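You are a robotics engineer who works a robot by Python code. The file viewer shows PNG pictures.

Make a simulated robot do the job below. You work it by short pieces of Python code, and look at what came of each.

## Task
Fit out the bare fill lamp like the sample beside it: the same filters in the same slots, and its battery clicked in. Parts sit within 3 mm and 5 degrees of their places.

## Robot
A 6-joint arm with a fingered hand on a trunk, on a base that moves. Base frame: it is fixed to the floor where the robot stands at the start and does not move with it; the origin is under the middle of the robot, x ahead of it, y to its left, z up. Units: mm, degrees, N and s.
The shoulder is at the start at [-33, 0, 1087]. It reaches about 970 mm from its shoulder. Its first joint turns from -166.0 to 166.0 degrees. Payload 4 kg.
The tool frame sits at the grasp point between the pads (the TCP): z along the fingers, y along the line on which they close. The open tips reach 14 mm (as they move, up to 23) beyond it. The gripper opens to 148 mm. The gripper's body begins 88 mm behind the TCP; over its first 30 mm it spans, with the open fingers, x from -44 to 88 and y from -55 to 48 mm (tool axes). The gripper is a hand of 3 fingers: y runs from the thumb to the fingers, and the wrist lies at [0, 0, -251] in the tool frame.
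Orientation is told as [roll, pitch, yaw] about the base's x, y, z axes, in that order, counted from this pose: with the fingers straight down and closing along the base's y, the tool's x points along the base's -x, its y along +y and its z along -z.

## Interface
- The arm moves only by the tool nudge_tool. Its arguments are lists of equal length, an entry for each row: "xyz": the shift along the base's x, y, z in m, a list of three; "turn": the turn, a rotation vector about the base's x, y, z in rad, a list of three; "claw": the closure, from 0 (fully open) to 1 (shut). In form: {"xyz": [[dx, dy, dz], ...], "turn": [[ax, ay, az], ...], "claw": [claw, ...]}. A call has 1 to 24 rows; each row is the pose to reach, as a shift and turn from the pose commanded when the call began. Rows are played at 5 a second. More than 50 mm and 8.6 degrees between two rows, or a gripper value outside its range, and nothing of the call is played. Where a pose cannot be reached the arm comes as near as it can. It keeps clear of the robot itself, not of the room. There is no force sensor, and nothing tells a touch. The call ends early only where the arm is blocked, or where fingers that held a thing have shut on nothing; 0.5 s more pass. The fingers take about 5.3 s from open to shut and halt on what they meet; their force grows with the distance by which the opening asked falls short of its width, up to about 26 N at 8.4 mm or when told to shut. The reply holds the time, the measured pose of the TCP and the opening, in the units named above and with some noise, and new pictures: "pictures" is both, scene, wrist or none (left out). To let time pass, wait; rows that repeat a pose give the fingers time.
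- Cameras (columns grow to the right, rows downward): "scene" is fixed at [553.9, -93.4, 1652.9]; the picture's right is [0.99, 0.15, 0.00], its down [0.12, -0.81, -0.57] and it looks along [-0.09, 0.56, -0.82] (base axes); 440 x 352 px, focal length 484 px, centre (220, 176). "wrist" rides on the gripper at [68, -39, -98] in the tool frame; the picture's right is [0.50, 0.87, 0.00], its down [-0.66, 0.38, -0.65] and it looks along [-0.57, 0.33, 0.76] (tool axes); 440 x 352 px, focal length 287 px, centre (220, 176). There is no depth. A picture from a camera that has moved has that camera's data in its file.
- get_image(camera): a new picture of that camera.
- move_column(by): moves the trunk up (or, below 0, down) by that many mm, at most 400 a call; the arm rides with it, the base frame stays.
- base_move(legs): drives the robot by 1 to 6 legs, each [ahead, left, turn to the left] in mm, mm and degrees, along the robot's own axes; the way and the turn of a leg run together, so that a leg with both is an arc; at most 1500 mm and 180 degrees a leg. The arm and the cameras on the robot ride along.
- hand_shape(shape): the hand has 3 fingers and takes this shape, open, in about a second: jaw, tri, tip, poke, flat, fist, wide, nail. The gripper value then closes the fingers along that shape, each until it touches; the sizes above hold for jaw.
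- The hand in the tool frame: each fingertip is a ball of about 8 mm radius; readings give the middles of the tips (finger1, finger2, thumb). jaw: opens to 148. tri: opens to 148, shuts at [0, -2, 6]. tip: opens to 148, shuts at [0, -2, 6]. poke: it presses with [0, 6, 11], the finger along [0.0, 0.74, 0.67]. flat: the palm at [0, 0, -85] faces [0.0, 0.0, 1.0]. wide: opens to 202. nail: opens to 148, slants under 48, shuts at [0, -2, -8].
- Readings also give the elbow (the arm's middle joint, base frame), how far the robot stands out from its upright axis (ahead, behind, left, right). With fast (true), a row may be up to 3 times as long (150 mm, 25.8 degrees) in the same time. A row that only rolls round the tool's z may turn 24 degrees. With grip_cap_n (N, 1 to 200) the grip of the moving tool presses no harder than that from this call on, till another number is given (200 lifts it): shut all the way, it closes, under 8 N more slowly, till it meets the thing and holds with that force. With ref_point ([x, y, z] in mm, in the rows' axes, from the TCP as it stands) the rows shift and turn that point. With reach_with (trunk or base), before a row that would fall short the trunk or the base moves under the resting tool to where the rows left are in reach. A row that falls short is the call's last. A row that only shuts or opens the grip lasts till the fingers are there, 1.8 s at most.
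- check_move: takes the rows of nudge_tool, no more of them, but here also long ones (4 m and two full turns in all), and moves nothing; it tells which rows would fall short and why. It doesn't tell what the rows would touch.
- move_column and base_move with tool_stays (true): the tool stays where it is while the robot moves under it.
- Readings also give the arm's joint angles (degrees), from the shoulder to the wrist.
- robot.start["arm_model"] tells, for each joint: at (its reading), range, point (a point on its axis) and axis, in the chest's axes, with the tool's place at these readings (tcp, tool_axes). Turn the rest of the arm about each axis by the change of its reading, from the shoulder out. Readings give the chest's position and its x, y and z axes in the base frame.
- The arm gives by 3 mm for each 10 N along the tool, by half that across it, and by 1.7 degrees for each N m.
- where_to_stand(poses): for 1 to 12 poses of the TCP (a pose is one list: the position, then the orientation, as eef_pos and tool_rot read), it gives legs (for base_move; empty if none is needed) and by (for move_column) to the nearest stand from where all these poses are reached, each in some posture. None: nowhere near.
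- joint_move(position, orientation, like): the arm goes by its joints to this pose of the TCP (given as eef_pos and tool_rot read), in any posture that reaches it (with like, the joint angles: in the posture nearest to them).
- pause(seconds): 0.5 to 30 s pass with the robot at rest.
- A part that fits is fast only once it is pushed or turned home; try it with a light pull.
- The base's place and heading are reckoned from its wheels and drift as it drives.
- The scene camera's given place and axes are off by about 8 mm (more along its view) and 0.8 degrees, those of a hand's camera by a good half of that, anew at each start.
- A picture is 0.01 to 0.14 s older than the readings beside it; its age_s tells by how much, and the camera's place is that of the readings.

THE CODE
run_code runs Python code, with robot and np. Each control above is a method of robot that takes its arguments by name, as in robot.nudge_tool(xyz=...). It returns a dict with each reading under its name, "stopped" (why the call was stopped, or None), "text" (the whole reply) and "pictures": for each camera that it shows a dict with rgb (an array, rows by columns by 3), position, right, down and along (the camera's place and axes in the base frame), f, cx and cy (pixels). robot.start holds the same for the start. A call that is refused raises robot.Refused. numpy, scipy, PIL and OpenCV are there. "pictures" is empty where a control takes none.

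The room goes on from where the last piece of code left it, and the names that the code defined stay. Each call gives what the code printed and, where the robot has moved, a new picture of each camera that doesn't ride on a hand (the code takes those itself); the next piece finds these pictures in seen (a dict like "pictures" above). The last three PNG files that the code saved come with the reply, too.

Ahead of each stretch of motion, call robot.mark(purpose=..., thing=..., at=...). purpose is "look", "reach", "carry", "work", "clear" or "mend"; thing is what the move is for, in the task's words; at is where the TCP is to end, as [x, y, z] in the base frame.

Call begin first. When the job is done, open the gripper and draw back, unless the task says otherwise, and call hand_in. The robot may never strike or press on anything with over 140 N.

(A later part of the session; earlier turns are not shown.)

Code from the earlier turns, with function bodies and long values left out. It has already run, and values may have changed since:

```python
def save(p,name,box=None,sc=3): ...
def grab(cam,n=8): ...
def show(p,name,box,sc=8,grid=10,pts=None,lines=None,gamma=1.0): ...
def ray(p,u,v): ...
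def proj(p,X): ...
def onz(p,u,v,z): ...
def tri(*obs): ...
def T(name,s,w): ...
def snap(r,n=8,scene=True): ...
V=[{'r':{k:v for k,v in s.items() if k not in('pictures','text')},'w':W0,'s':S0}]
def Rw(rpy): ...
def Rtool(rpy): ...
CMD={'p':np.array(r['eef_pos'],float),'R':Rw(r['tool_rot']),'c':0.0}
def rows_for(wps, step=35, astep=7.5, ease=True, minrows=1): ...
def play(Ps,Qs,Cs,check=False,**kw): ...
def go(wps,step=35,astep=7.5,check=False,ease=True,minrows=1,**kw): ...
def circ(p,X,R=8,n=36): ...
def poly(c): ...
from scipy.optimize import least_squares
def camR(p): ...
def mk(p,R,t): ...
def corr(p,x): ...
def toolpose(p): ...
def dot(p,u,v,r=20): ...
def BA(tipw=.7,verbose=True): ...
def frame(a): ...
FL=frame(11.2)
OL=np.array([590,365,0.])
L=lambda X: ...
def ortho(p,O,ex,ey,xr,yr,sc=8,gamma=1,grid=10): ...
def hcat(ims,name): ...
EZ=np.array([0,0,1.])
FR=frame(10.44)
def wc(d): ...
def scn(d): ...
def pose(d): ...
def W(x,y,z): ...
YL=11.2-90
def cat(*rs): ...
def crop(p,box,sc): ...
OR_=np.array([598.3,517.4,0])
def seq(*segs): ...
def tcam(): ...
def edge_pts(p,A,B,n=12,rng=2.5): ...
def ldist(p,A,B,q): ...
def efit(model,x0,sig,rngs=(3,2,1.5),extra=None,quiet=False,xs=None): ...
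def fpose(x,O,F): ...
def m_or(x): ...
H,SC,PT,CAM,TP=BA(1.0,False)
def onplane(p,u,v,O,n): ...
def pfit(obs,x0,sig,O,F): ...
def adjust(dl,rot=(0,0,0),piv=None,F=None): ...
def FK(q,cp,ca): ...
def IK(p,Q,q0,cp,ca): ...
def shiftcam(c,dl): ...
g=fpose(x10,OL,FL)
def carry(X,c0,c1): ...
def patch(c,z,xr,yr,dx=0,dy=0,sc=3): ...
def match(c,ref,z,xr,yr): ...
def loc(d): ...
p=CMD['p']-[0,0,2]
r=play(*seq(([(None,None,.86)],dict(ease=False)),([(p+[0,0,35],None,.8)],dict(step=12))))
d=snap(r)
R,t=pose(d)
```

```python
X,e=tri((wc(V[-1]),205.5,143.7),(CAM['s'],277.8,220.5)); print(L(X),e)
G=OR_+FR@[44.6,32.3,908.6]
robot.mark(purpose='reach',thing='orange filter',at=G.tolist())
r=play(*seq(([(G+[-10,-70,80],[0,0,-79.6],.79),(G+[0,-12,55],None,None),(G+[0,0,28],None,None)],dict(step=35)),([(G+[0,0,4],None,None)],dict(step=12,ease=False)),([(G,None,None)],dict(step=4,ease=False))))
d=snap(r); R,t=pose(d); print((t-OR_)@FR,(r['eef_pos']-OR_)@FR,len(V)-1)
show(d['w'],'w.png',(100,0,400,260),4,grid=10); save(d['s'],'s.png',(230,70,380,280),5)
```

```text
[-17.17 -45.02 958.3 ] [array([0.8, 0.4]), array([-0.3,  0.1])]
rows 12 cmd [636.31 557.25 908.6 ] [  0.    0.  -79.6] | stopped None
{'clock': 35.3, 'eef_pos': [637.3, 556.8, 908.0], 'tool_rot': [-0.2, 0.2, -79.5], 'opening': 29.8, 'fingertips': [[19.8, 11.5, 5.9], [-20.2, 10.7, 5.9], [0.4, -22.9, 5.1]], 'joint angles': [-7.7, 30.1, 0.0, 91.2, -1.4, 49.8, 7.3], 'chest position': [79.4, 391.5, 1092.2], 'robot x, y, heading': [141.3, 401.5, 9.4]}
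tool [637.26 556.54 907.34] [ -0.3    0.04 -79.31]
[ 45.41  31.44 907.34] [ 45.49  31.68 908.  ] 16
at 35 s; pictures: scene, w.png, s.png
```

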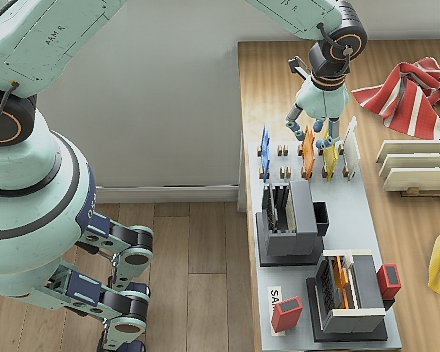

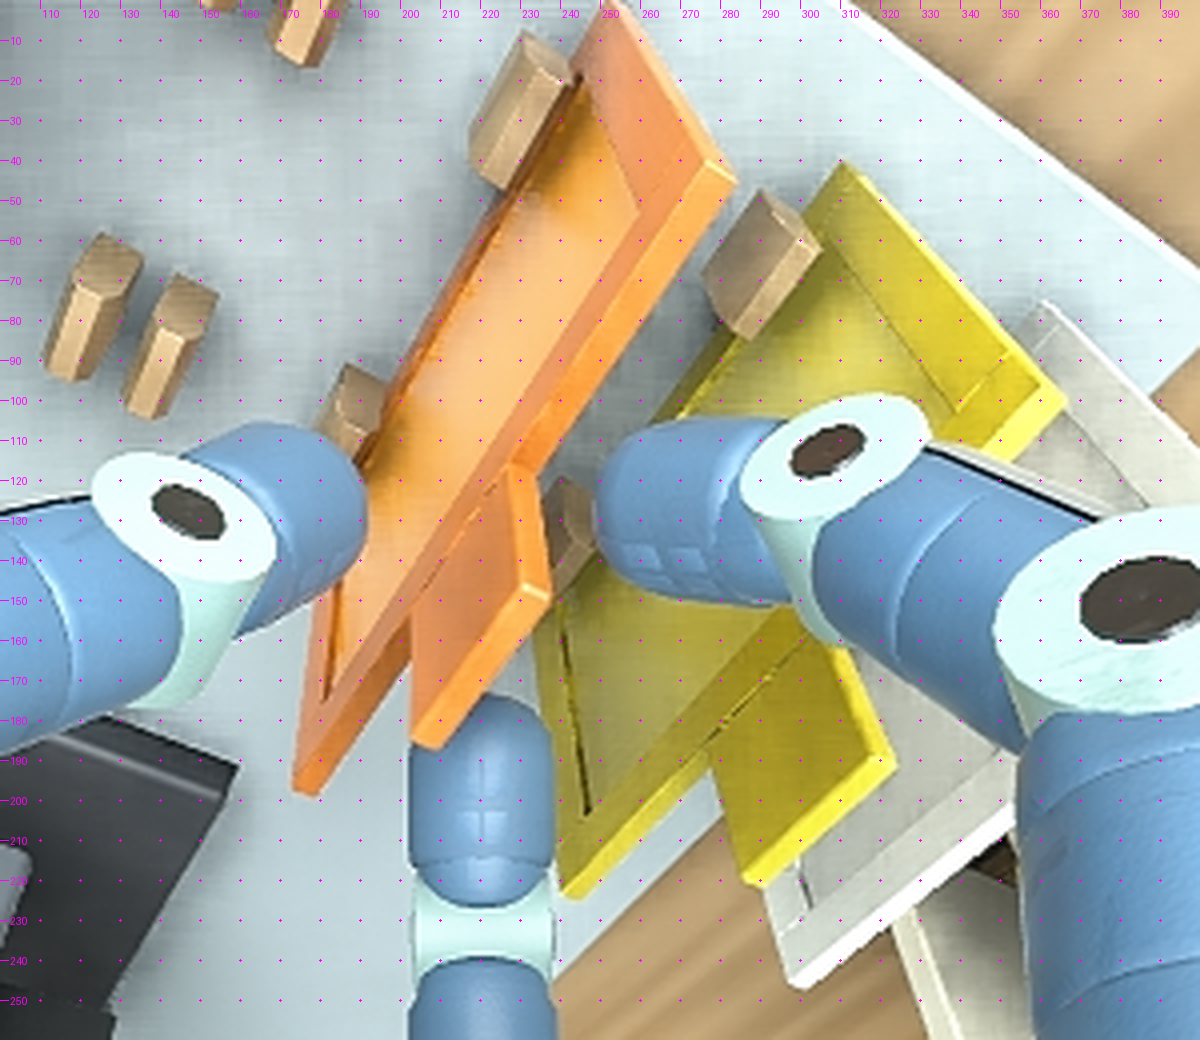

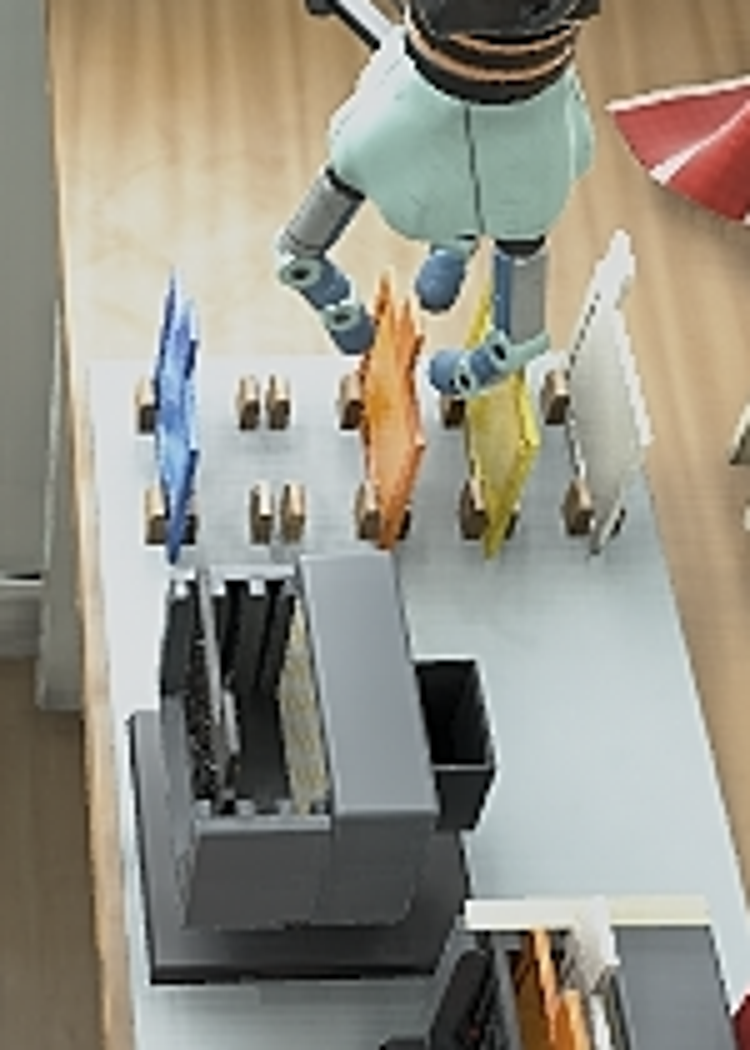

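```python
p=CMD['p'].copy()
r=play([p,p],[CMD['R']]*2,[1,1],grip_cap_n=200)
d=snap(r)
hv=W(-4.8+2.6,-1.3+.5,1030)
robot.mark(purpose='carry',thing='orange filter',at=[hv[0],hv[1],952])
r=play(*seq(([(p+[0,0,8],None,None)],dict(step=4,ease=False)),([(p+[0,0,24],None,None)],dict(step=8,ease=False)),
 ([(p+[0,0,95],None,None),(p+[-6,-30,132],None,None),(p+[-18,-80,144],[0,0,YL],None),(hv+[4,30,21],None,None),(hv+[0,0,14],None,None)],dict(step=27)),([(hv,None,None)],dict(step=5,ease=False))))
d=snap(r); R,t=pose(d); print(L(t),L(r['eef_pos']),len(V)-1); loc(d)
show(d['w'],'w.png',(150,0,310,210),6,grid=10); show(d['s'],'s.png',(255,150,325,250),11); show(V[16]['w'],'a.png',(150,0,310,210),6,grid=10)
```

```text
rows 2 cmd [636.31 557.25 908.6 ] [  0.    0.  -79.6] | stopped None
{'clock': 37.4, 'eef_pos': [637.2, 556.8, 908.3], 'tool_rot': [-0.2, 0.2, -79.5], 'opening': 4.9, 'fingertips': [[5.2, 4.0, 5.6], [-5.0, 4.9, 3.3], [-0.4, -9.3, 5.1]], 'joint angles': [-7.7, 30.0, 0.0, 91.2, -1.4, 49.8, 7.3], 'chest position': [79.3, 391.6, 1092.2], 'robot x, y, heading': [141.3, 401.5, 9.4]}
rows 19 cmd [ 588.    363.79 1030.  ] [  0.    0.  -78.8] | stopped None
{'clock': 41.7, 'eef_pos': [587.5, 363.6, 1031.1], 'tool_rot': [0.0, 0.0, -78.8], 'opening': 4.8, 'fingertips': [[5.2, 4.0, 5.6], [-5.2, 4.6, 2.3], [-0.1, -9.8, 5.1]], 'joint angles': [14.4, 11.1, 0.0, 100.8, 2.7, 59.0, -17.4], 'chest position': [79.3, 391.6, 1092.2], 'robot x, y, heading': [141.3, 401.5, 9.4]}
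tool [ 587.09  363.67 1030.74] [  0.07   0.09 -78.83]
[  -3.11   -0.74 1030.74] [  -2.72   -0.89 1031.1 ] 18
(array([0.2 , 0.24]), np.float64(0.957)) (array([-0.04, -7.18]), np.float64(0.871))
at 42 s; pictures: scene, w.png, s.png, a.png
```

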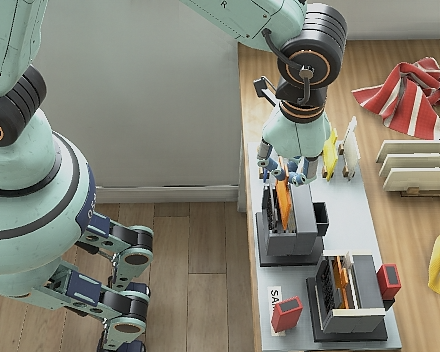

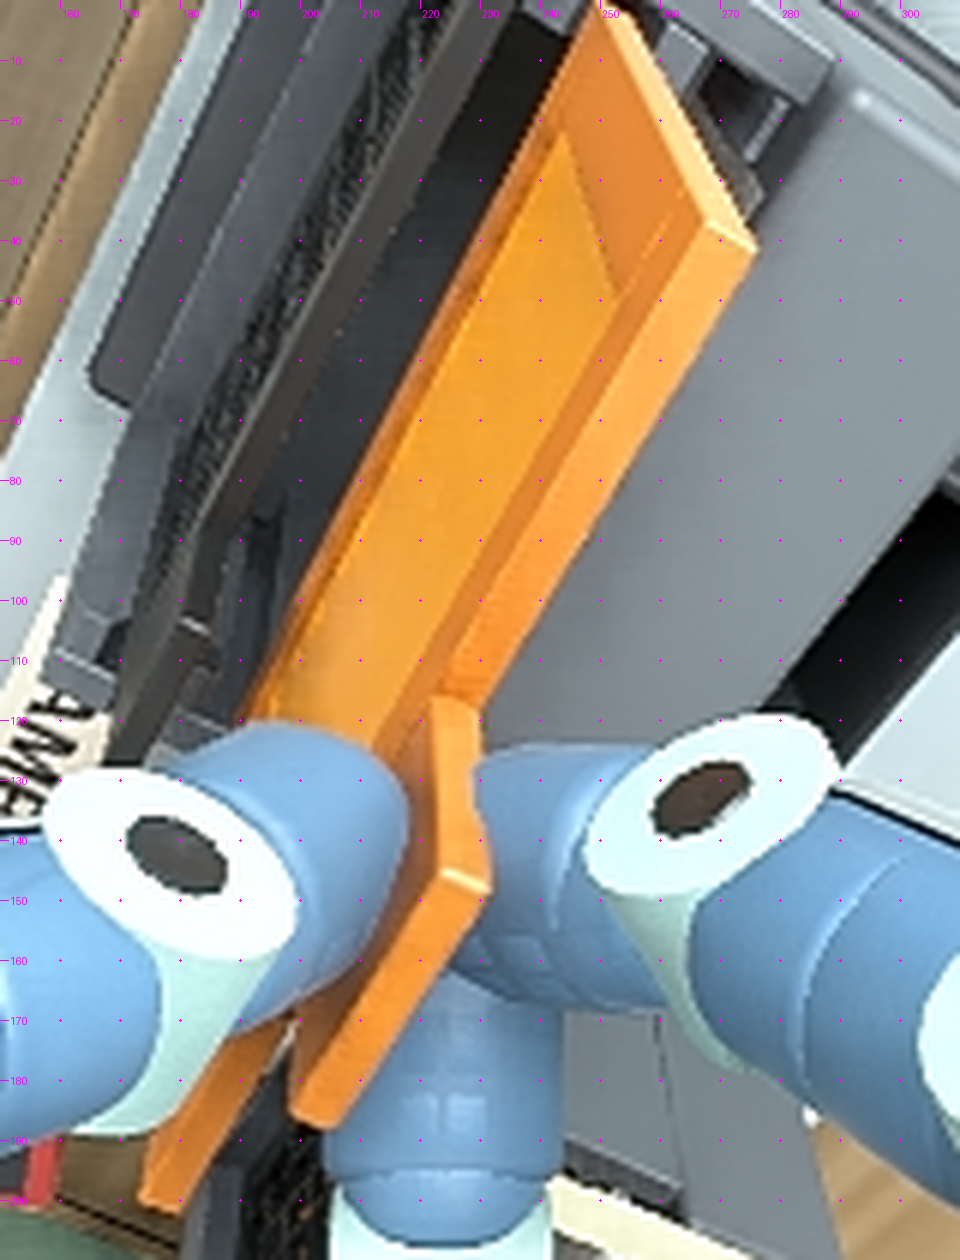

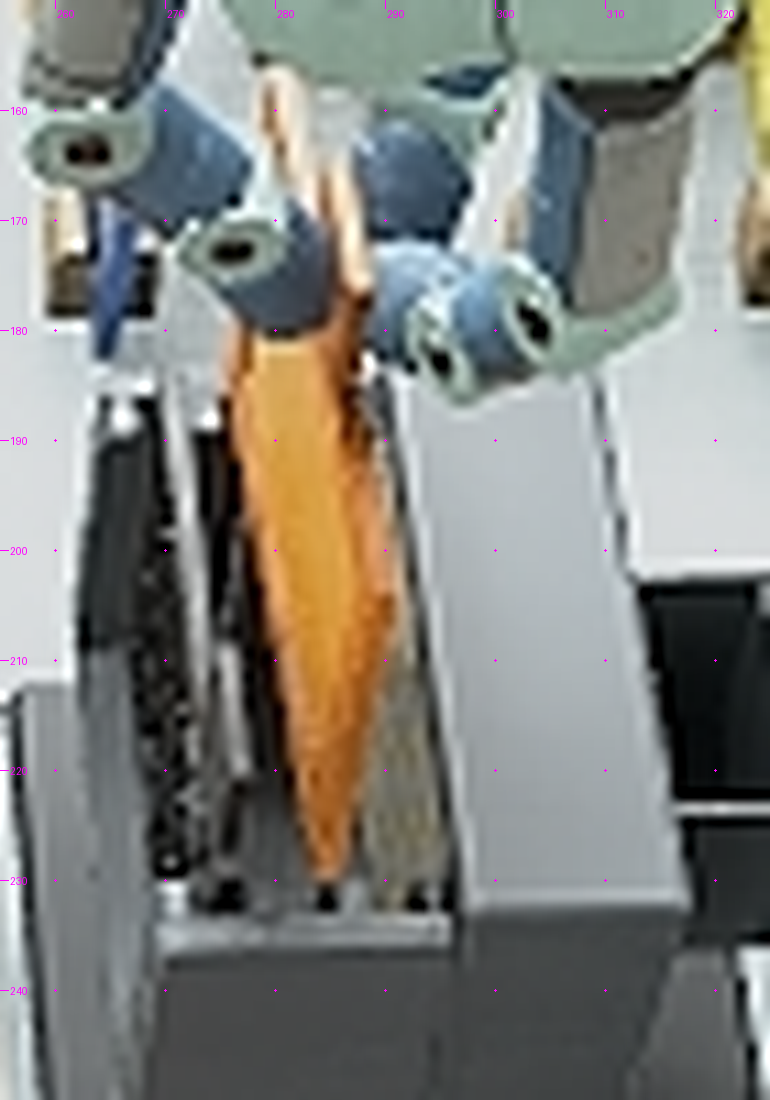

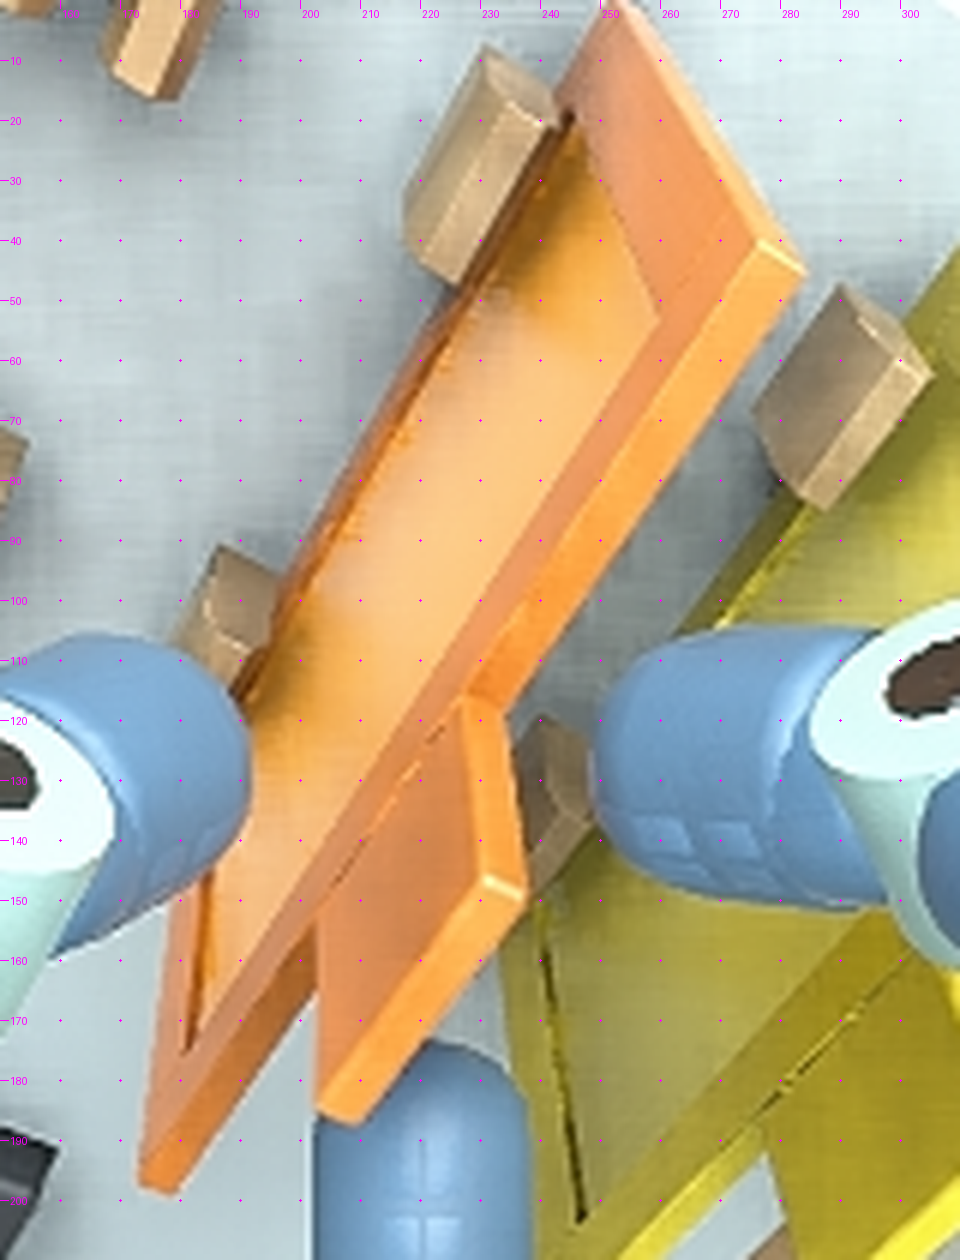

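```python
def pfit2(obs,lines,x0,sig,O,F):
    x0=np.array(x0,float)
    def f(x):
        g=fpose(x,O,F); return np.concatenate([(proj(c,g(*X))-uv)/s for c,X,uv,s in obs]+[ldist(c,g(*A),g(*B),q)/s for c,A,B,q,s in lines]+[(x-x0)/np.array(sig)])
    so=least_squares(f,x0); print('x',so.x,'sd',np.sqrt(np.diag(np.linalg.inv(so.jac.T@so.jac))));print(' res',so.fun[:-6].round(1)); return so.x
def ep(c,a,b,n=6,rng=2):
    o,d1=ray(c,*a);_,d2=ray(c,*b); return edge_pts(c,o+100*d1,o+100*d2,n,rng)
FP=[(-1.9,48,80),(1.9,48,80),(-1.9,-48,80),(1.9,-48,80),(-1.8,11.8,104),(1.8,11.8,104),(-1.8,-11.8,104),(1.8,-11.8,104)]
c=wc(V[16]);u=[(276,39.5),(284.3,45),(173,197.5),(179,199.5),(230,145.3),(238,149),(202.3,185),(209.7,187.7)]
x16=pfit2([(c,X,q,.4) for X,q in zip(FP,u)],[(c,(-1.9,-48,0),(-1.9,48,0),ep(c,(221,52),(200,90)),.5),(c,(1.9,48,0),(1.9,48,80),ep(c,(258.5,5),(280,38.5)),.5)],[41,32,809,0,2,0],[9]*6,OR_,FR)
c18=shiftcam(wc(V[18]),[.2,.24,.1]);c=c18;u=[(267.3,36.5),(276.3,41.5),(173,200),(179.5,202.3),(223.3,145),(232,148.5),(198,185.7),(205.5,188.7)]
ow=[(c,X,q,.4) for X,q in zip(FP,u)];ln=[(c,(-1.9,-48,0),(-1.9,48,0),ep(c,(243,10),(192,113)),.5),(c,(1.9,48,0),(1.9,48,80),ep(c,(258.5,6),(274,37)),.5)]
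cs=shiftcam(CAM['s'],[0,.7,0])
os_=[(cs,(0,-48,0),(284.7,230.3),.4),(cs,(0,-48,80),(289.7,204),.4),(cs,(0,-11.8,104),(287.3,176),.4)]
for o in(ow,ow+os_):
    x=pfit2(o,ln,[-4,-2,935,0,0,0],[9]*6,OL,FL); g=fpose(x,OL,FL); print(L(g(0,-48,0)),L(g(0,48,0)),L(g(0,0,104)))
hcat([ortho(c,OL+EZ*924.7,FL[:,0],FL[:,1],(-35,30),(-65,65),8,.8) for c in(c18,dict(cs,rgb=V[18]['s']['rgb']))],'a.png')
```

```text
x [ 41.04  30.64 809.54  -0.33   2.09   0.29] sd [0.14 0.2  0.19 0.13 0.09 0.12]
 res [ 0.1  0.1 -0.9 -0.7 -0.4 -0.6  0.  -0.1  1.1  0.4  0.8  0.2 -0.5 -0.2 -0.7  0.2 -0.  -0.   0.  -0.1 -0.3 -0.3  0.1 -0.2  0.1  0.  -0.2]
x [ -5.62  -1.84 934.32  -0.49  -0.13   2.56] sd [0.15 0.19 0.18 0.13 0.09 0.11]
 res [ 1.  -0.3 -0.4 -0.4  0.4 -0.3 -0.1 -0.6  0.7 -0.2 -0.3  0.  -0.5  0.7 -0.2  0.3 -0.2  0.  -0.1 -0.1 -0.  -0.1 -0.2 -0.1 -0.4 -0.5 -0.2]
[ -3.48 -49.79 934.73] [ -7.76  46.11 933.91] [  -5.88   -0.96 1038.32]
x [ -5.65  -1.87 934.49  -0.56  -0.16   2.53] sd [0.14 0.18 0.17 0.12 0.09 0.11]
 res [ 1.1 -0.8 -0.2 -0.8  0.1  0.1 -0.4 -0.2  0.7 -0.3 -0.3 -0.1 -0.7  0.9 -0.4  0.5 -0.2 -0.6  0.9  1.5  1.7  1.8 -0.2  0.  -0.1 -0.1 -0.  -0.2 -0.2
 -0.  -0.3 -0.3  0. ]
[ -3.53 -49.82 934.96] [ -7.77  46.08 934.01] [  -5.96   -0.85 1038.48]
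at 42 s; pictures: a.png
```

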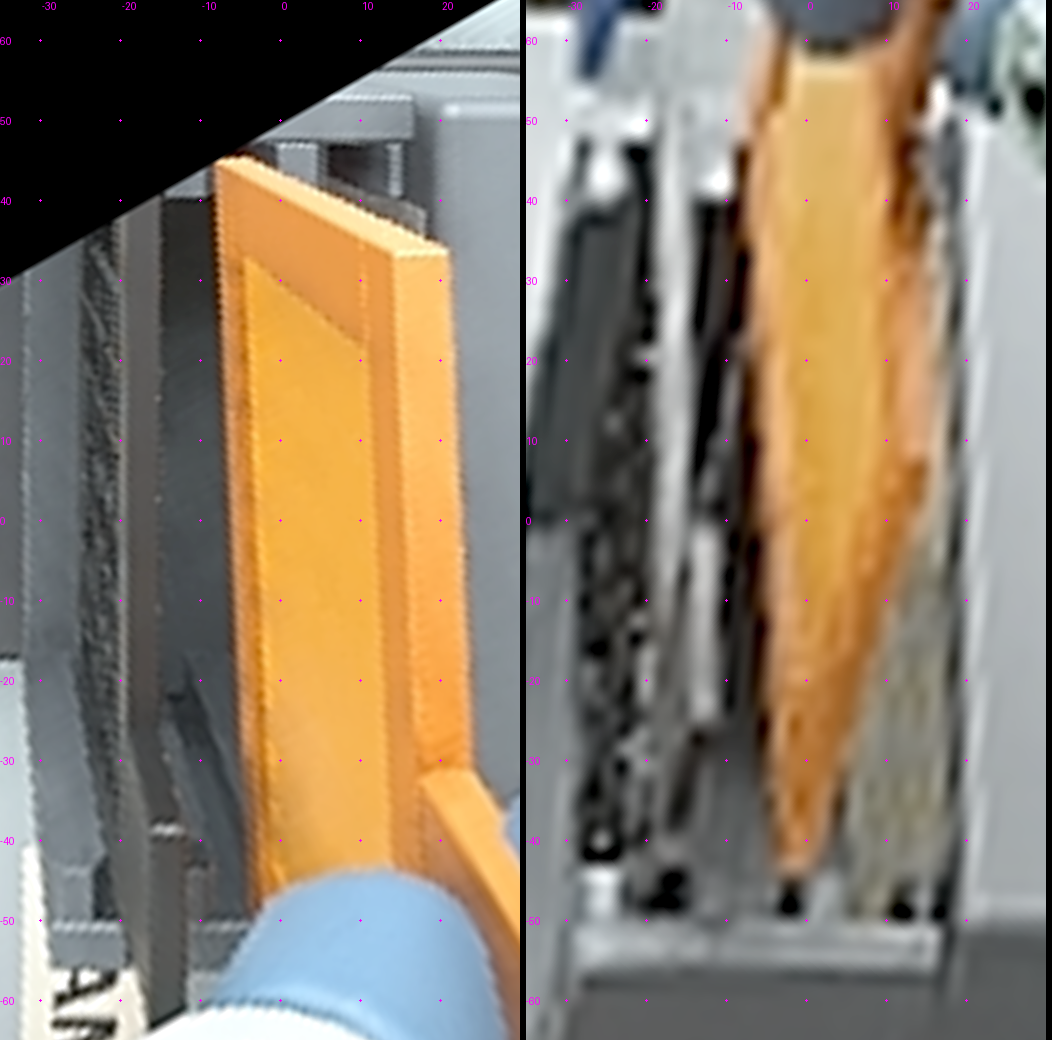

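```python
x18=pfit2(ow,ln,[-4,-2,935,0,0,0],[9]*6,OL,FL); g=fpose(x18,OL,FL)
r=go([adjust([.9,.1,-7],[0,0,-2.5],[-2.7,0,-97])],step=2.4,ease=False)
d=snap(r); R,t=pose(d); print(L(t),L(r['eef_pos']))
m1=match(wc(d),c18,924.7,(-31,-22.8),(-54.5,-42)); m2=match(wc(d),c18,924.7,(8,18),(42,54)); print(m1,m2)
c=shiftcam(wc(d),[*(m1[0]+m2[0])/2,0])
for q in[(0,-48,0),(0,48,0),(0,0,104)]: print(L(carry(g(*q),c18,c)))
hcat([crop(V[k]['w'],(160,0,290,205),5) for k in(-2,-1)],'c.png')
hcat([ortho(c_,OL+EZ*924.7,FL[:,0],FL[:,1],(-35,30),(-65,65),8,.8) for c_ in(c,dict(cs,rgb=d['s']['rgb']))],'a.png')
```

```text
x [ -5.62  -1.84 934.32  -0.49  -0.13   2.56] sd [0.15 0.19 0.18 0.13 0.09 0.11]
 res [ 1.  -0.3 -0.4 -0.4  0.4 -0.3 -0.1 -0.6  0.7 -0.2 -0.3  0.  -0.5  0.7 -0.2  0.3 -0.2  0.  -0.1 -0.1 -0.  -0.1 -0.2 -0.1 -0.4 -0.5 -0.2]
rows 3 cmd [ 588.88  363.94 1023.  ] [  0.    0.  -81.3] | stopped None
{'clock': 42.8, 'eef_pos': [587.8, 364.4, 1024.3], 'tool_rot': [0.0, 0.1, -81.4], 'opening': 4.9, 'fingertips': [[5.2, 4.0, 5.6], [-5.2, 4.6, 2.3], [-0.1, -9.8, 5.1]], 'joint angles': [14.3, 11.8, 0.0, 101.2, 2.7, 58.0, -14.9], 'chest position': [79.4, 391.6, 1092.2], 'robot x, y, heading': [141.3, 401.5, 9.4]}
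tool [ 588.5   363.4  1022.79] [  0.05   0.04 -81.18]
[  -1.78   -1.27 1022.79] [  -2.27   -0.16 1024.3 ]
(array([-0.14,  0.56]), np.float64(0.986)) (array([-0.25,  0.64]), np.float64(0.917))
[ -4.62 -49.99 926.72]
[ -4.97  46.01 925.81]
[  -4.96   -1.01 1030.26]
at 43 s; pictures: scene, c.png, a.png
```

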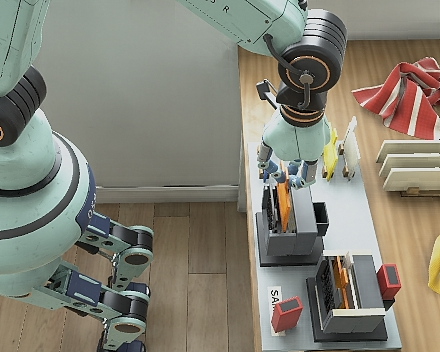

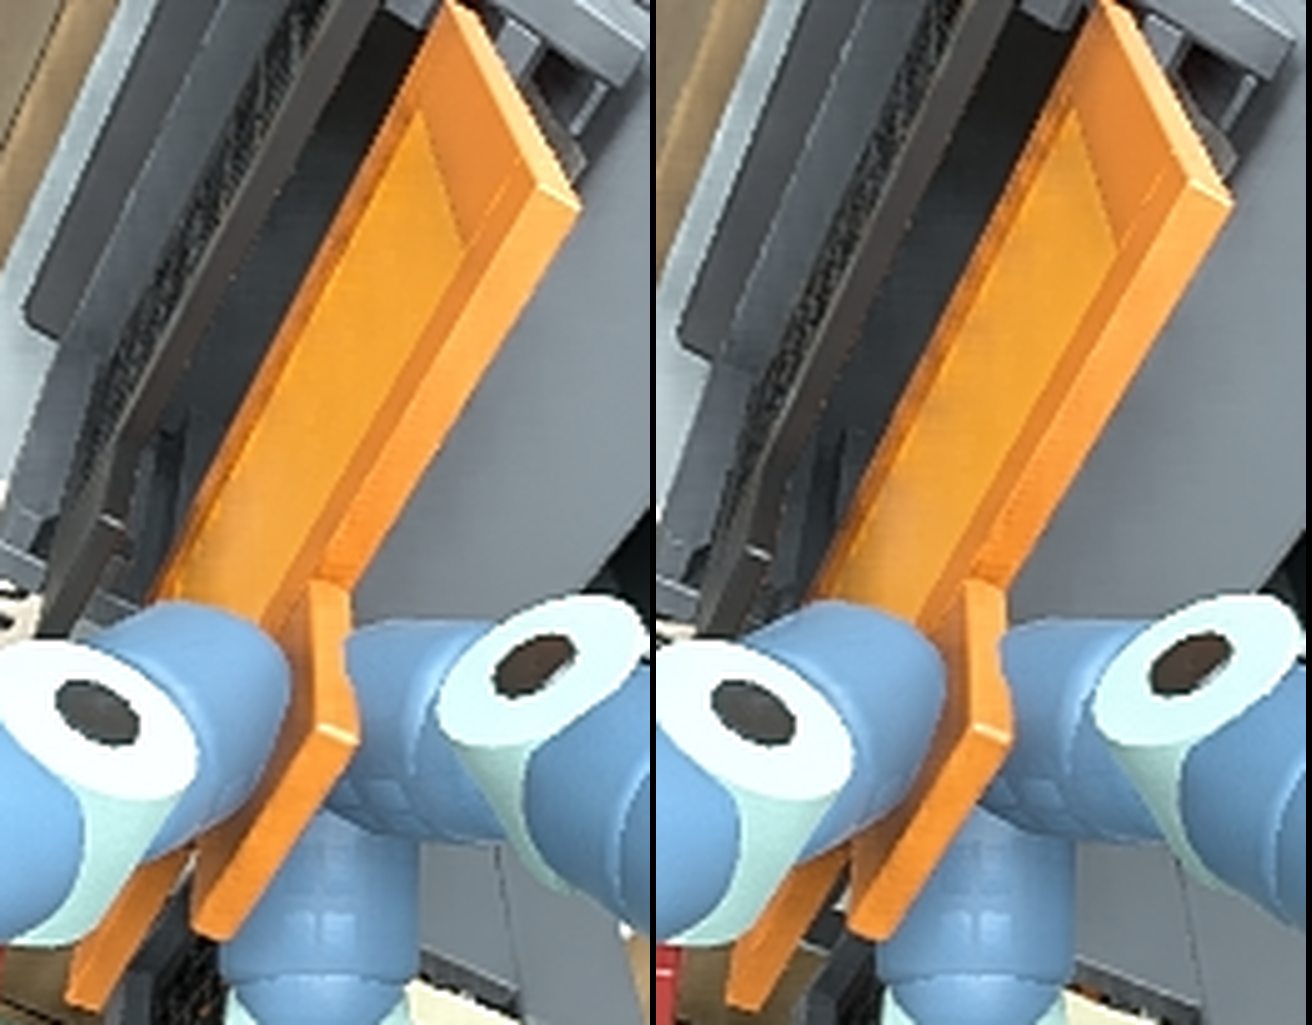

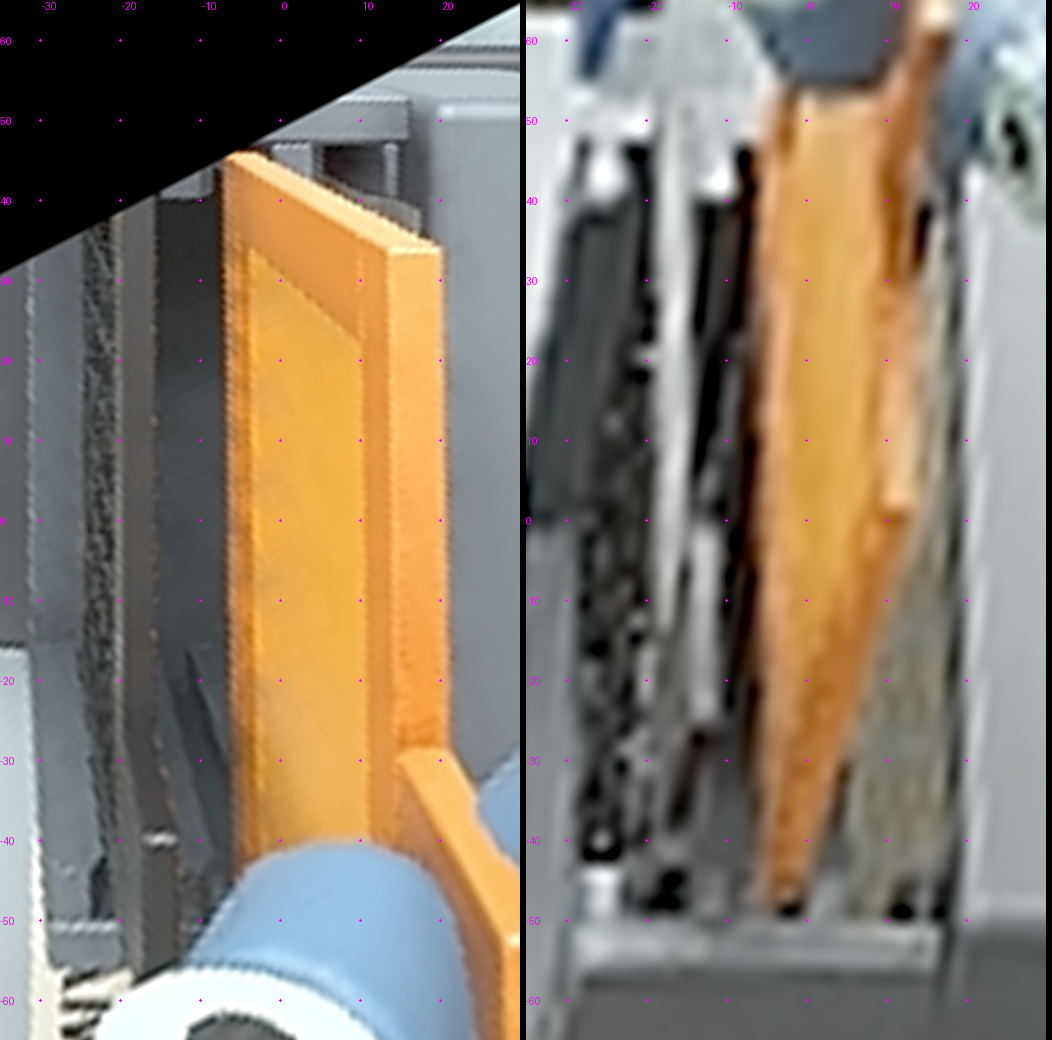

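```python
r=go([adjust([.2,0,-12])],step=4,ease=False)
d=snap(r); R,t=pose(d); print(L(t),L(r['eef_pos']))
m1=match(wc(d),c18,924.7,(-31,-22.8),(-54.5,-42)); m2=match(wc(d),c18,924.7,(8,18),(42,54)); print(m1,m2)
c=shiftcam(wc(d),[*(m1[0]+m2[0])/2,0])
for q in[(0,-48,0),(0,48,0),(0,0,104)]: print(L(carry(g(*q),c18,c)))
hcat([crop(V[k]['w'],(160,0,290,205),5) for k in(-2,-1)],'c.png')
```

```text
rows 4 cmd [ 589.08  363.98 1011.  ] [  0.    0.  -81.3] | stopped None
{'clock': 44.1, 'eef_pos': [589.6, 364.0, 1011.8], 'tool_rot': [0.0, 0.1, -81.4], 'opening': 5.8, 'fingertips': [[6.0, 4.0, 5.2], [-5.2, 4.6, 2.3], [-0.1, -9.8, 5.1]], 'joint angles': [14.4, 12.6, 0.0, 102.1, 2.8, 56.4, -15.0], 'chest position': [79.3, 391.6, 1092.2], 'robot x, y, heading': [141.3, 401.5, 9.4]}
tool [ 587.25  364.19 1009.85] [ -0.08  -0.   -81.31]
[  -2.86   -0.26 1009.85] [  -0.59   -0.9  1011.8 ]
(array([ 1.11, -2.02]), np.float64(0.985)) (array([ 1.83, -1.12]), np.float64(0.99))
[ -4.36 -51.19 913.81]
[ -4.49  44.8  912.85]
[  -4.36   -2.15 1017.33]
at 44 s; pictures: scene, c.png
```

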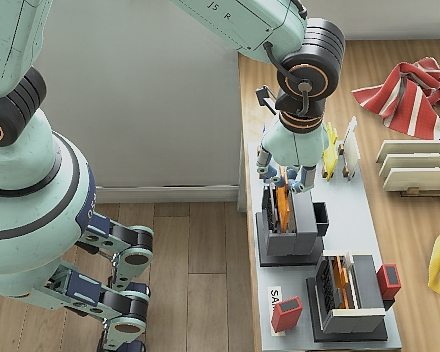

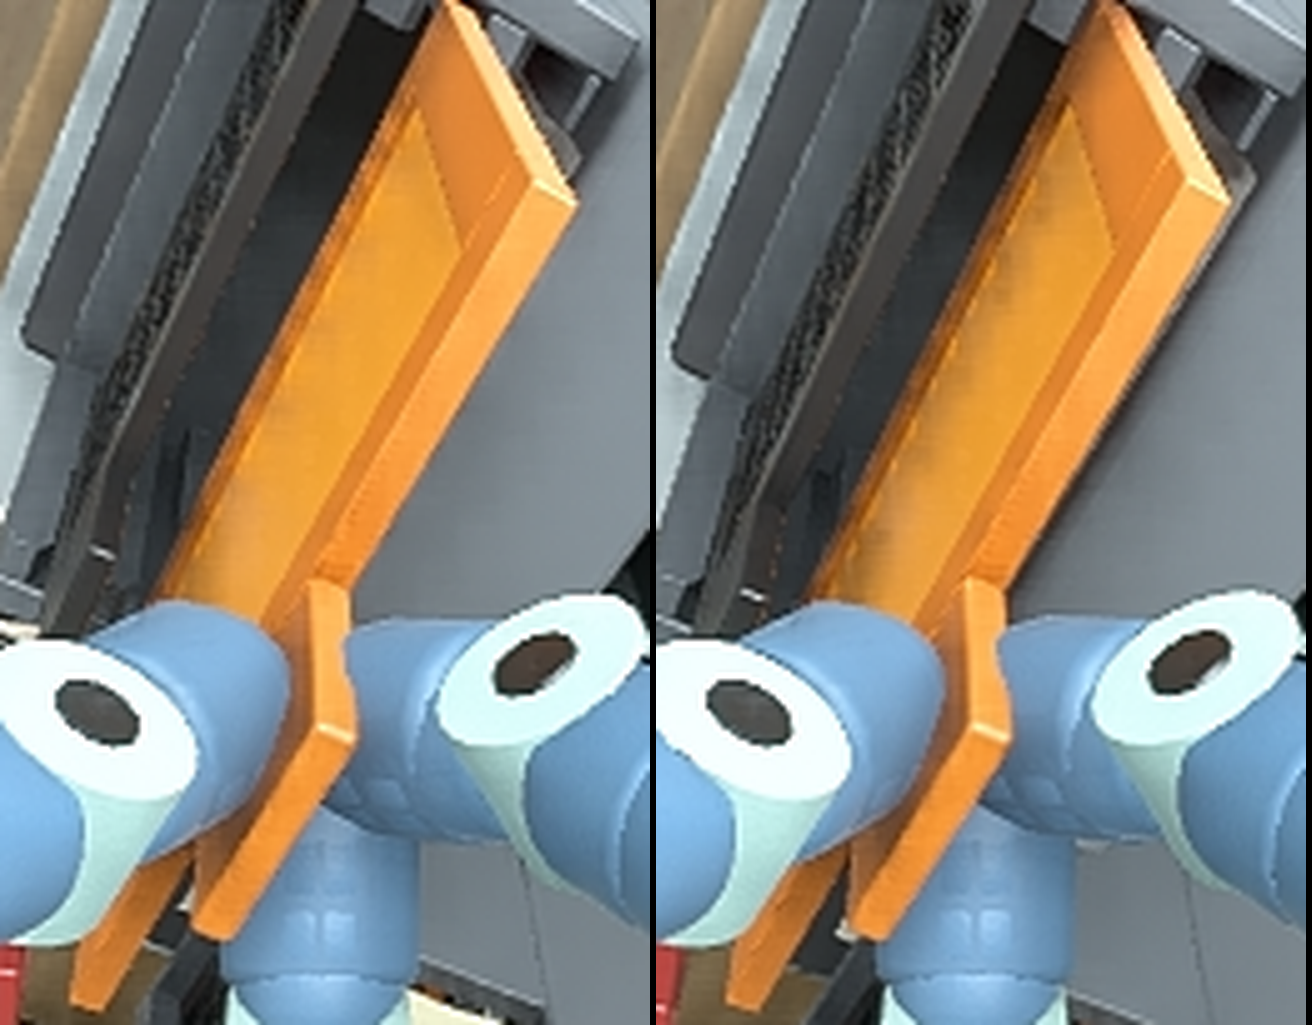

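```python
r=go([adjust([-.2,.2,-10]),adjust([-.3,.2,-60])],step=7)
d=snap(r); R,t=pose(d); print(L(t),L(r['eef_pos']))
for q in[(0,-48,0),(0,48,0),(0,0,104)]: print(L(carry(g(*q),c18,wc(d))))
hcat([crop(V[k]['w'],(160,0,290,205),5) for k in(-2,-1)],'c.png')
for n in('wt_fb','wt_nb','wh_nb','ot_fb','ot_nb','or_nb','gt_nb'): print(n,(PT[n]-OR_)@FR)
print((tri((wc(V[16]),301.5,247.7),(CAM[3],340.5,169.5),(CAM[2],221.3,207),(CAM['s'],360.3,158.5))[0]-OR_)@FR)
print('plates',(tri((CAM['s'],391.5,168),(CAM[3],365,202))[0]-OR_)@FR)
```

```text
rows 10 cmd [588.74 364.12 951.  ] [  0.    0.  -81.3] | stopped None
{'clock': 46.6, 'eef_pos': [588.8, 363.1, 950.8], 'tool_rot': [-0.1, 0.0, -81.4], 'opening': 5.4, 'fingertips': [[5.9, 1.9, 4.9], [-4.4, 3.4, 2.6], [-0.1, -9.8, 5.1]], 'joint angles': [13.9, 17.4, 0.0, 105.9, 3.0, 47.7, -15.1], 'chest position': [79.2, 391.5, 1092.2], 'robot x, y, heading': [141.3, 401.5, 9.4]}
tool [588.4  362.78 950.71] [  0.05   0.02 -81.28]
[ -2.    -1.86 950.71] [ -1.55  -1.63 950.8 ]
[ -4.73 -51.2  854.66]
[ -4.9   44.79 853.72]
[ -4.99  -2.19 958.19]
wt_fb [136.98  76.11 913.71]
wt_nb [134.88  51.92 915.72]
wh_nb [135.83 -16.88 889.75]
ot_fb [ 45.21  43.86 915.14]
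ot_nb [ 46.48  19.87 913.58]
or_nb [ 45.4  -16.45 889.73]
gt_nb [  1.33 -11.98 913.57]
[135.81 -16.79 889.7 ]
plates [194.03 -37.99 883.3 ]
at 47 s; pictures: scene, c.png
```

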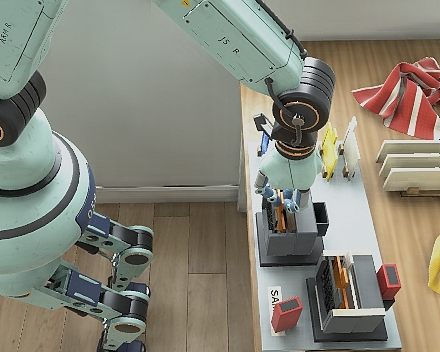

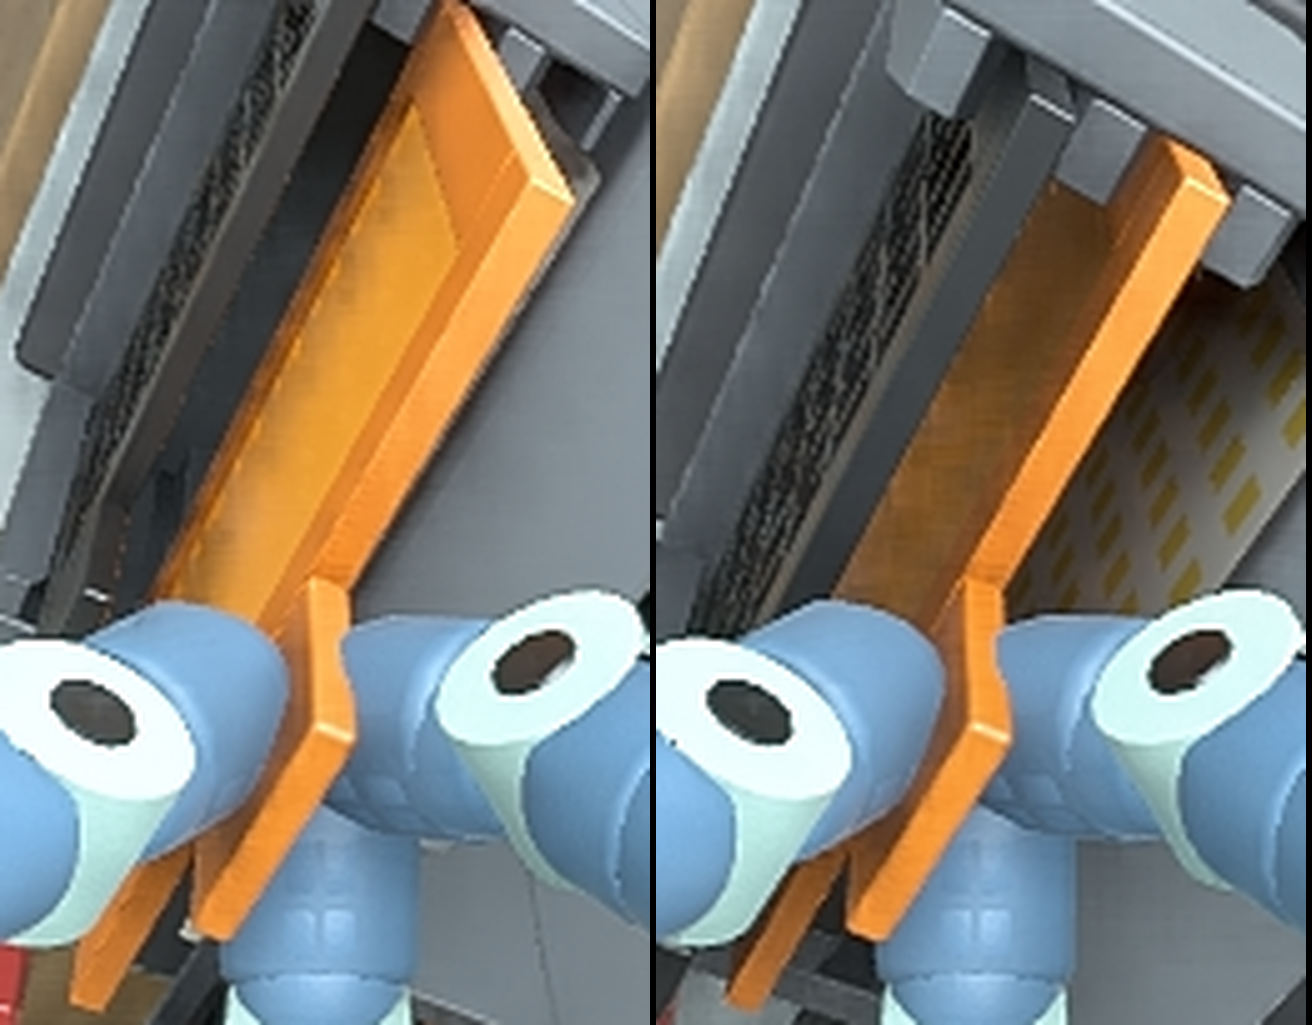

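```python
p=CMD['p'].copy()
robot.mark(purpose='clear',thing='orange filter',at=(p+[0,0,36]).tolist())
r=play(*seq(([(None,None,.87)],dict(ease=False)),([(p+[0,0,36],None,.8)],dict(step=13))))
G=OR_+FR@[134.8,64.0,909.3]
rows=seq(([(G+[-25,-70,80],[0,0,-79.6],.79),(G+[-3,-12,55],None,None),(G+[0,0,28],None,None)],dict(step=35)),([(G+[0,0,4],None,None)],dict(step=12,ease=False)),([(G,None,None)],dict(step=4,ease=False)))
ck=go([(G+[0,0,50],[0,0,-79.6],.79),(G,None,None),(G+[0,0,90],None,None),(G+[-10,-30,130],None,None)],step=45,check=True)
if 'every row is in reach' in ck['text']:
    robot.mark(purpose='reach',thing='white filter',at=G.tolist())
    r=play(*rows)
    d=snap(r); R,t=pose(d); print((t-OR_)@FR,(r['eef_pos']-OR_)@FR,len(V)-1)
    show(d['w'],'w.png',(120,20,300,250),5,grid=10,gamma=2.5); save(d['s'],'s.png',(230,70,400,280),5)
```

```text
rows 5 cmd [588.74 364.12 987.  ] [  0.    0.  -81.3] | stopped None
{'clock': 48.6, 'eef_pos': [588.5, 362.9, 986.2], 'tool_rot': [0.0, 0.0, -81.3], 'opening': 29.6, 'fingertips': [[19.8, 12.1, 6.0], [-20.5, 12.6, 5.5], [-0.3, -21.7, 5.9]], 'joint angles': [14.2, 14.4, 0.0, 103.9, 2.8, 52.7, -15.1], 'chest position': [79.4, 391.6, 1092.2], 'robot x, y, heading': [141.3, 401.5, 9.4]}
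every row is in reach
fingertips at the last pose, as now bent (base frame): [[718.0, 597.0, 1033.0], [725.0, 557.0, 1033.0], [688.0, 571.0, 1033.0]]
rows 13 cmd [719.27 604.77 909.3 ] [  0.    0.  -79.6] | stopped None
{'clock': 51.6, 'eef_pos': [719.4, 605.3, 908.9], 'tool_rot': [0.1, 0.0, -79.9], 'opening': 30.1, 'fingertips': [[19.8, 12.1, 6.0], [-20.5, 12.6, 5.5], [-0.9, -24.0, 6.5]], 'joint angles': [-9.8, 43.7, 0.0, 64.3, -1.8, 62.8, 9.7], 'chest position': [79.3, 391.6, 1092.2], 'robot x, y, heading': [141.3, 401.5, 9.4]}
tool [719.34 604.31 909.2 ] [  0.1   -0.03 -79.8 ]
[134.79  63.54 909.2 ] [135.02  64.5  908.9 ] 22
at 52 s; pictures: scene, w.png, s.png
```

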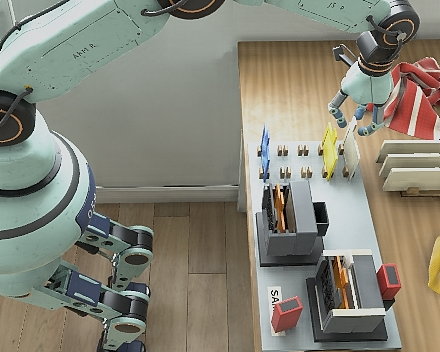

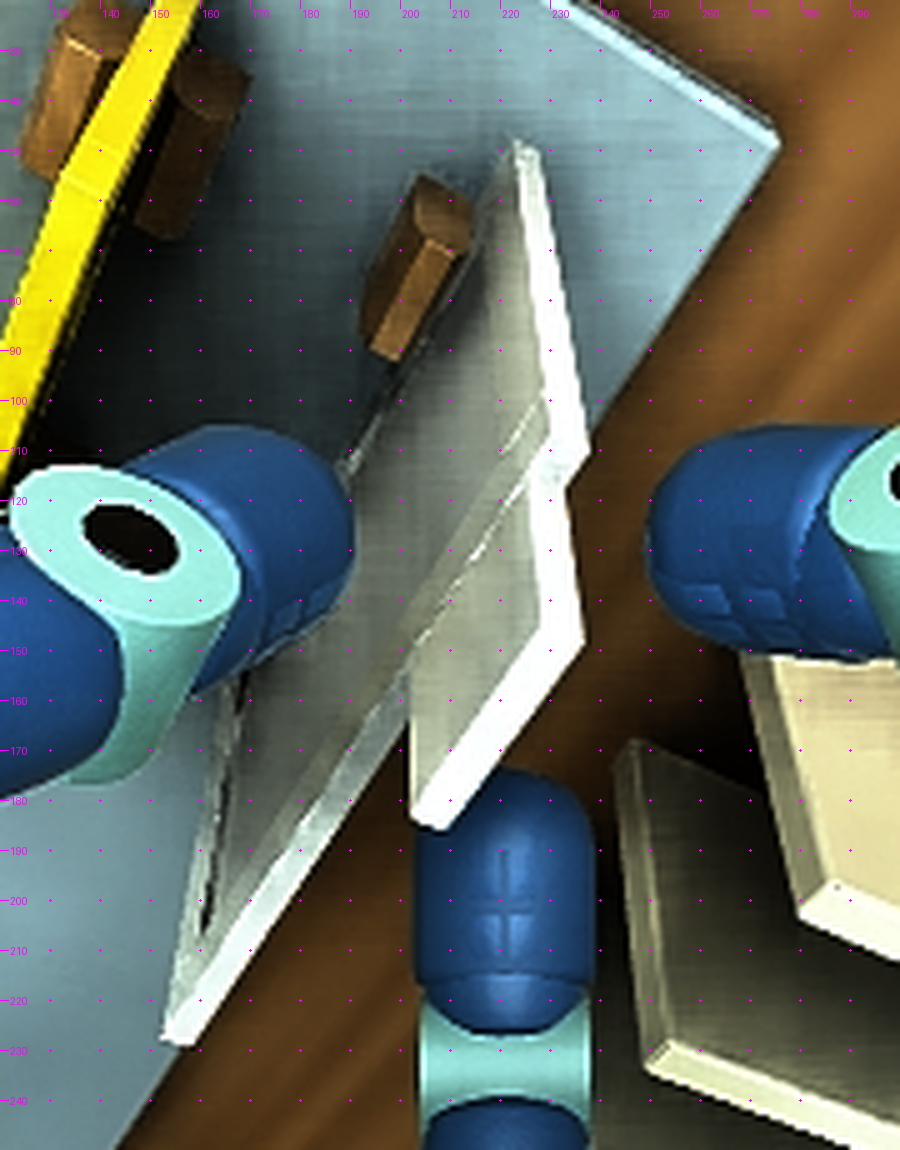

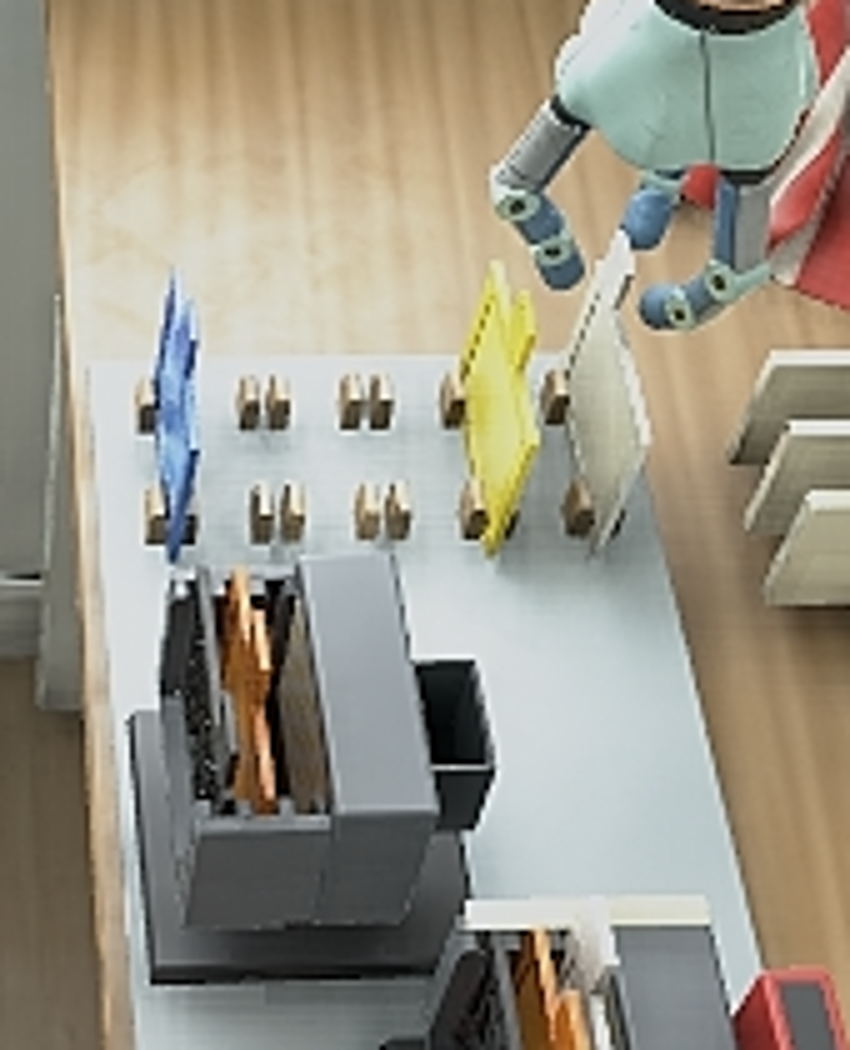

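```python
p=CMD['p'].copy()
r=play([p,p],[CMD['R']]*2,[1,1],grip_cap_n=200)
d=snap(r)
hv=W(9.2+2.6,-1.4+32.3,1036)
robot.mark(purpose='carry',thing='white filter',at=[hv[0],hv[1],952])
r=play(*seq(([(p+[0,0,8],None,None)],dict(step=4,ease=False)),([(p+[0,0,24],None,None)],dict(step=8,ease=False)),
 ([(p+[0,0,90],None,None),(p+[-10,-30,130],None,None),(p+[-40,-80,144],[0,0,YL],None),(hv+[16,26,17],None,None),(hv+[0,0,12],None,None)],dict(step=27)),([(hv,None,None)],dict(step=4.1,ease=False))))
d=snap(r); R,t=pose(d); print(L(t),L(r['eef_pos']),len(V)-1)
show(d['w'],'w.png',(120,20,300,250),5,grid=10,gamma=1.6); show(d['s'],'s.png',(260,135,335,250),10)
hcat([ortho(c_,OL+EZ*924.7,FL[:,0],FL[:,1],(-35,30),(-65,65),7,1) for c_ in(wc(d),c18,dict(cs,rgb=d['s']['rgb']))],'a.png')
```

```text
rows 2 cmd [719.27 604.77 909.3 ] [  0.    0.  -79.6] | stopped None
{'clock': 53.5, 'eef_pos': [719.3, 605.3, 909.0], 'tool_rot': [0.0, 0.0, -79.9], 'opening': 4.3, 'fingertips': [[5.4, 4.8, 4.2], [-5.1, 5.2, 5.5], [0.2, -8.6, 5.0]], 'joint angles': [-9.8, 43.7, 0.0, 64.2, -1.7, 62.9, 9.7], 'chest position': [79.3, 391.6, 1092.2], 'robot x, y, heading': [141.3, 401.5, 9.4]}
rows 21 cmd [ 595.57  397.6  1036.  ] [  0.    0.  -78.8] | stopped None
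{'clock': 58.0, 'eef_pos': [596.7, 398.6, 1036.4], 'tool_rot': [0.1, -0.1, -78.8], 'opening': 4.3, 'fingertips': [[5.4, 4.8, 4.2], [-5.1, 5.2, 5.5], [0.2, -8.6, 5.0]], 'joint angles': [10.0, 11.7, 0.0, 98.7, 1.7, 60.4, -12.5], 'chest position': [79.4, 391.5, 1092.2], 'robot x, y, heading': [141.3, 401.5, 9.4]}
tool [ 596.21  396.97 1036.58] [ -0.07  -0.02 -78.89]
[  12.3    30.16 1036.58] [  13.1    31.66 1036.4 ] 24
at 58 s; pictures: scene, w.png, s.png, a.png
```

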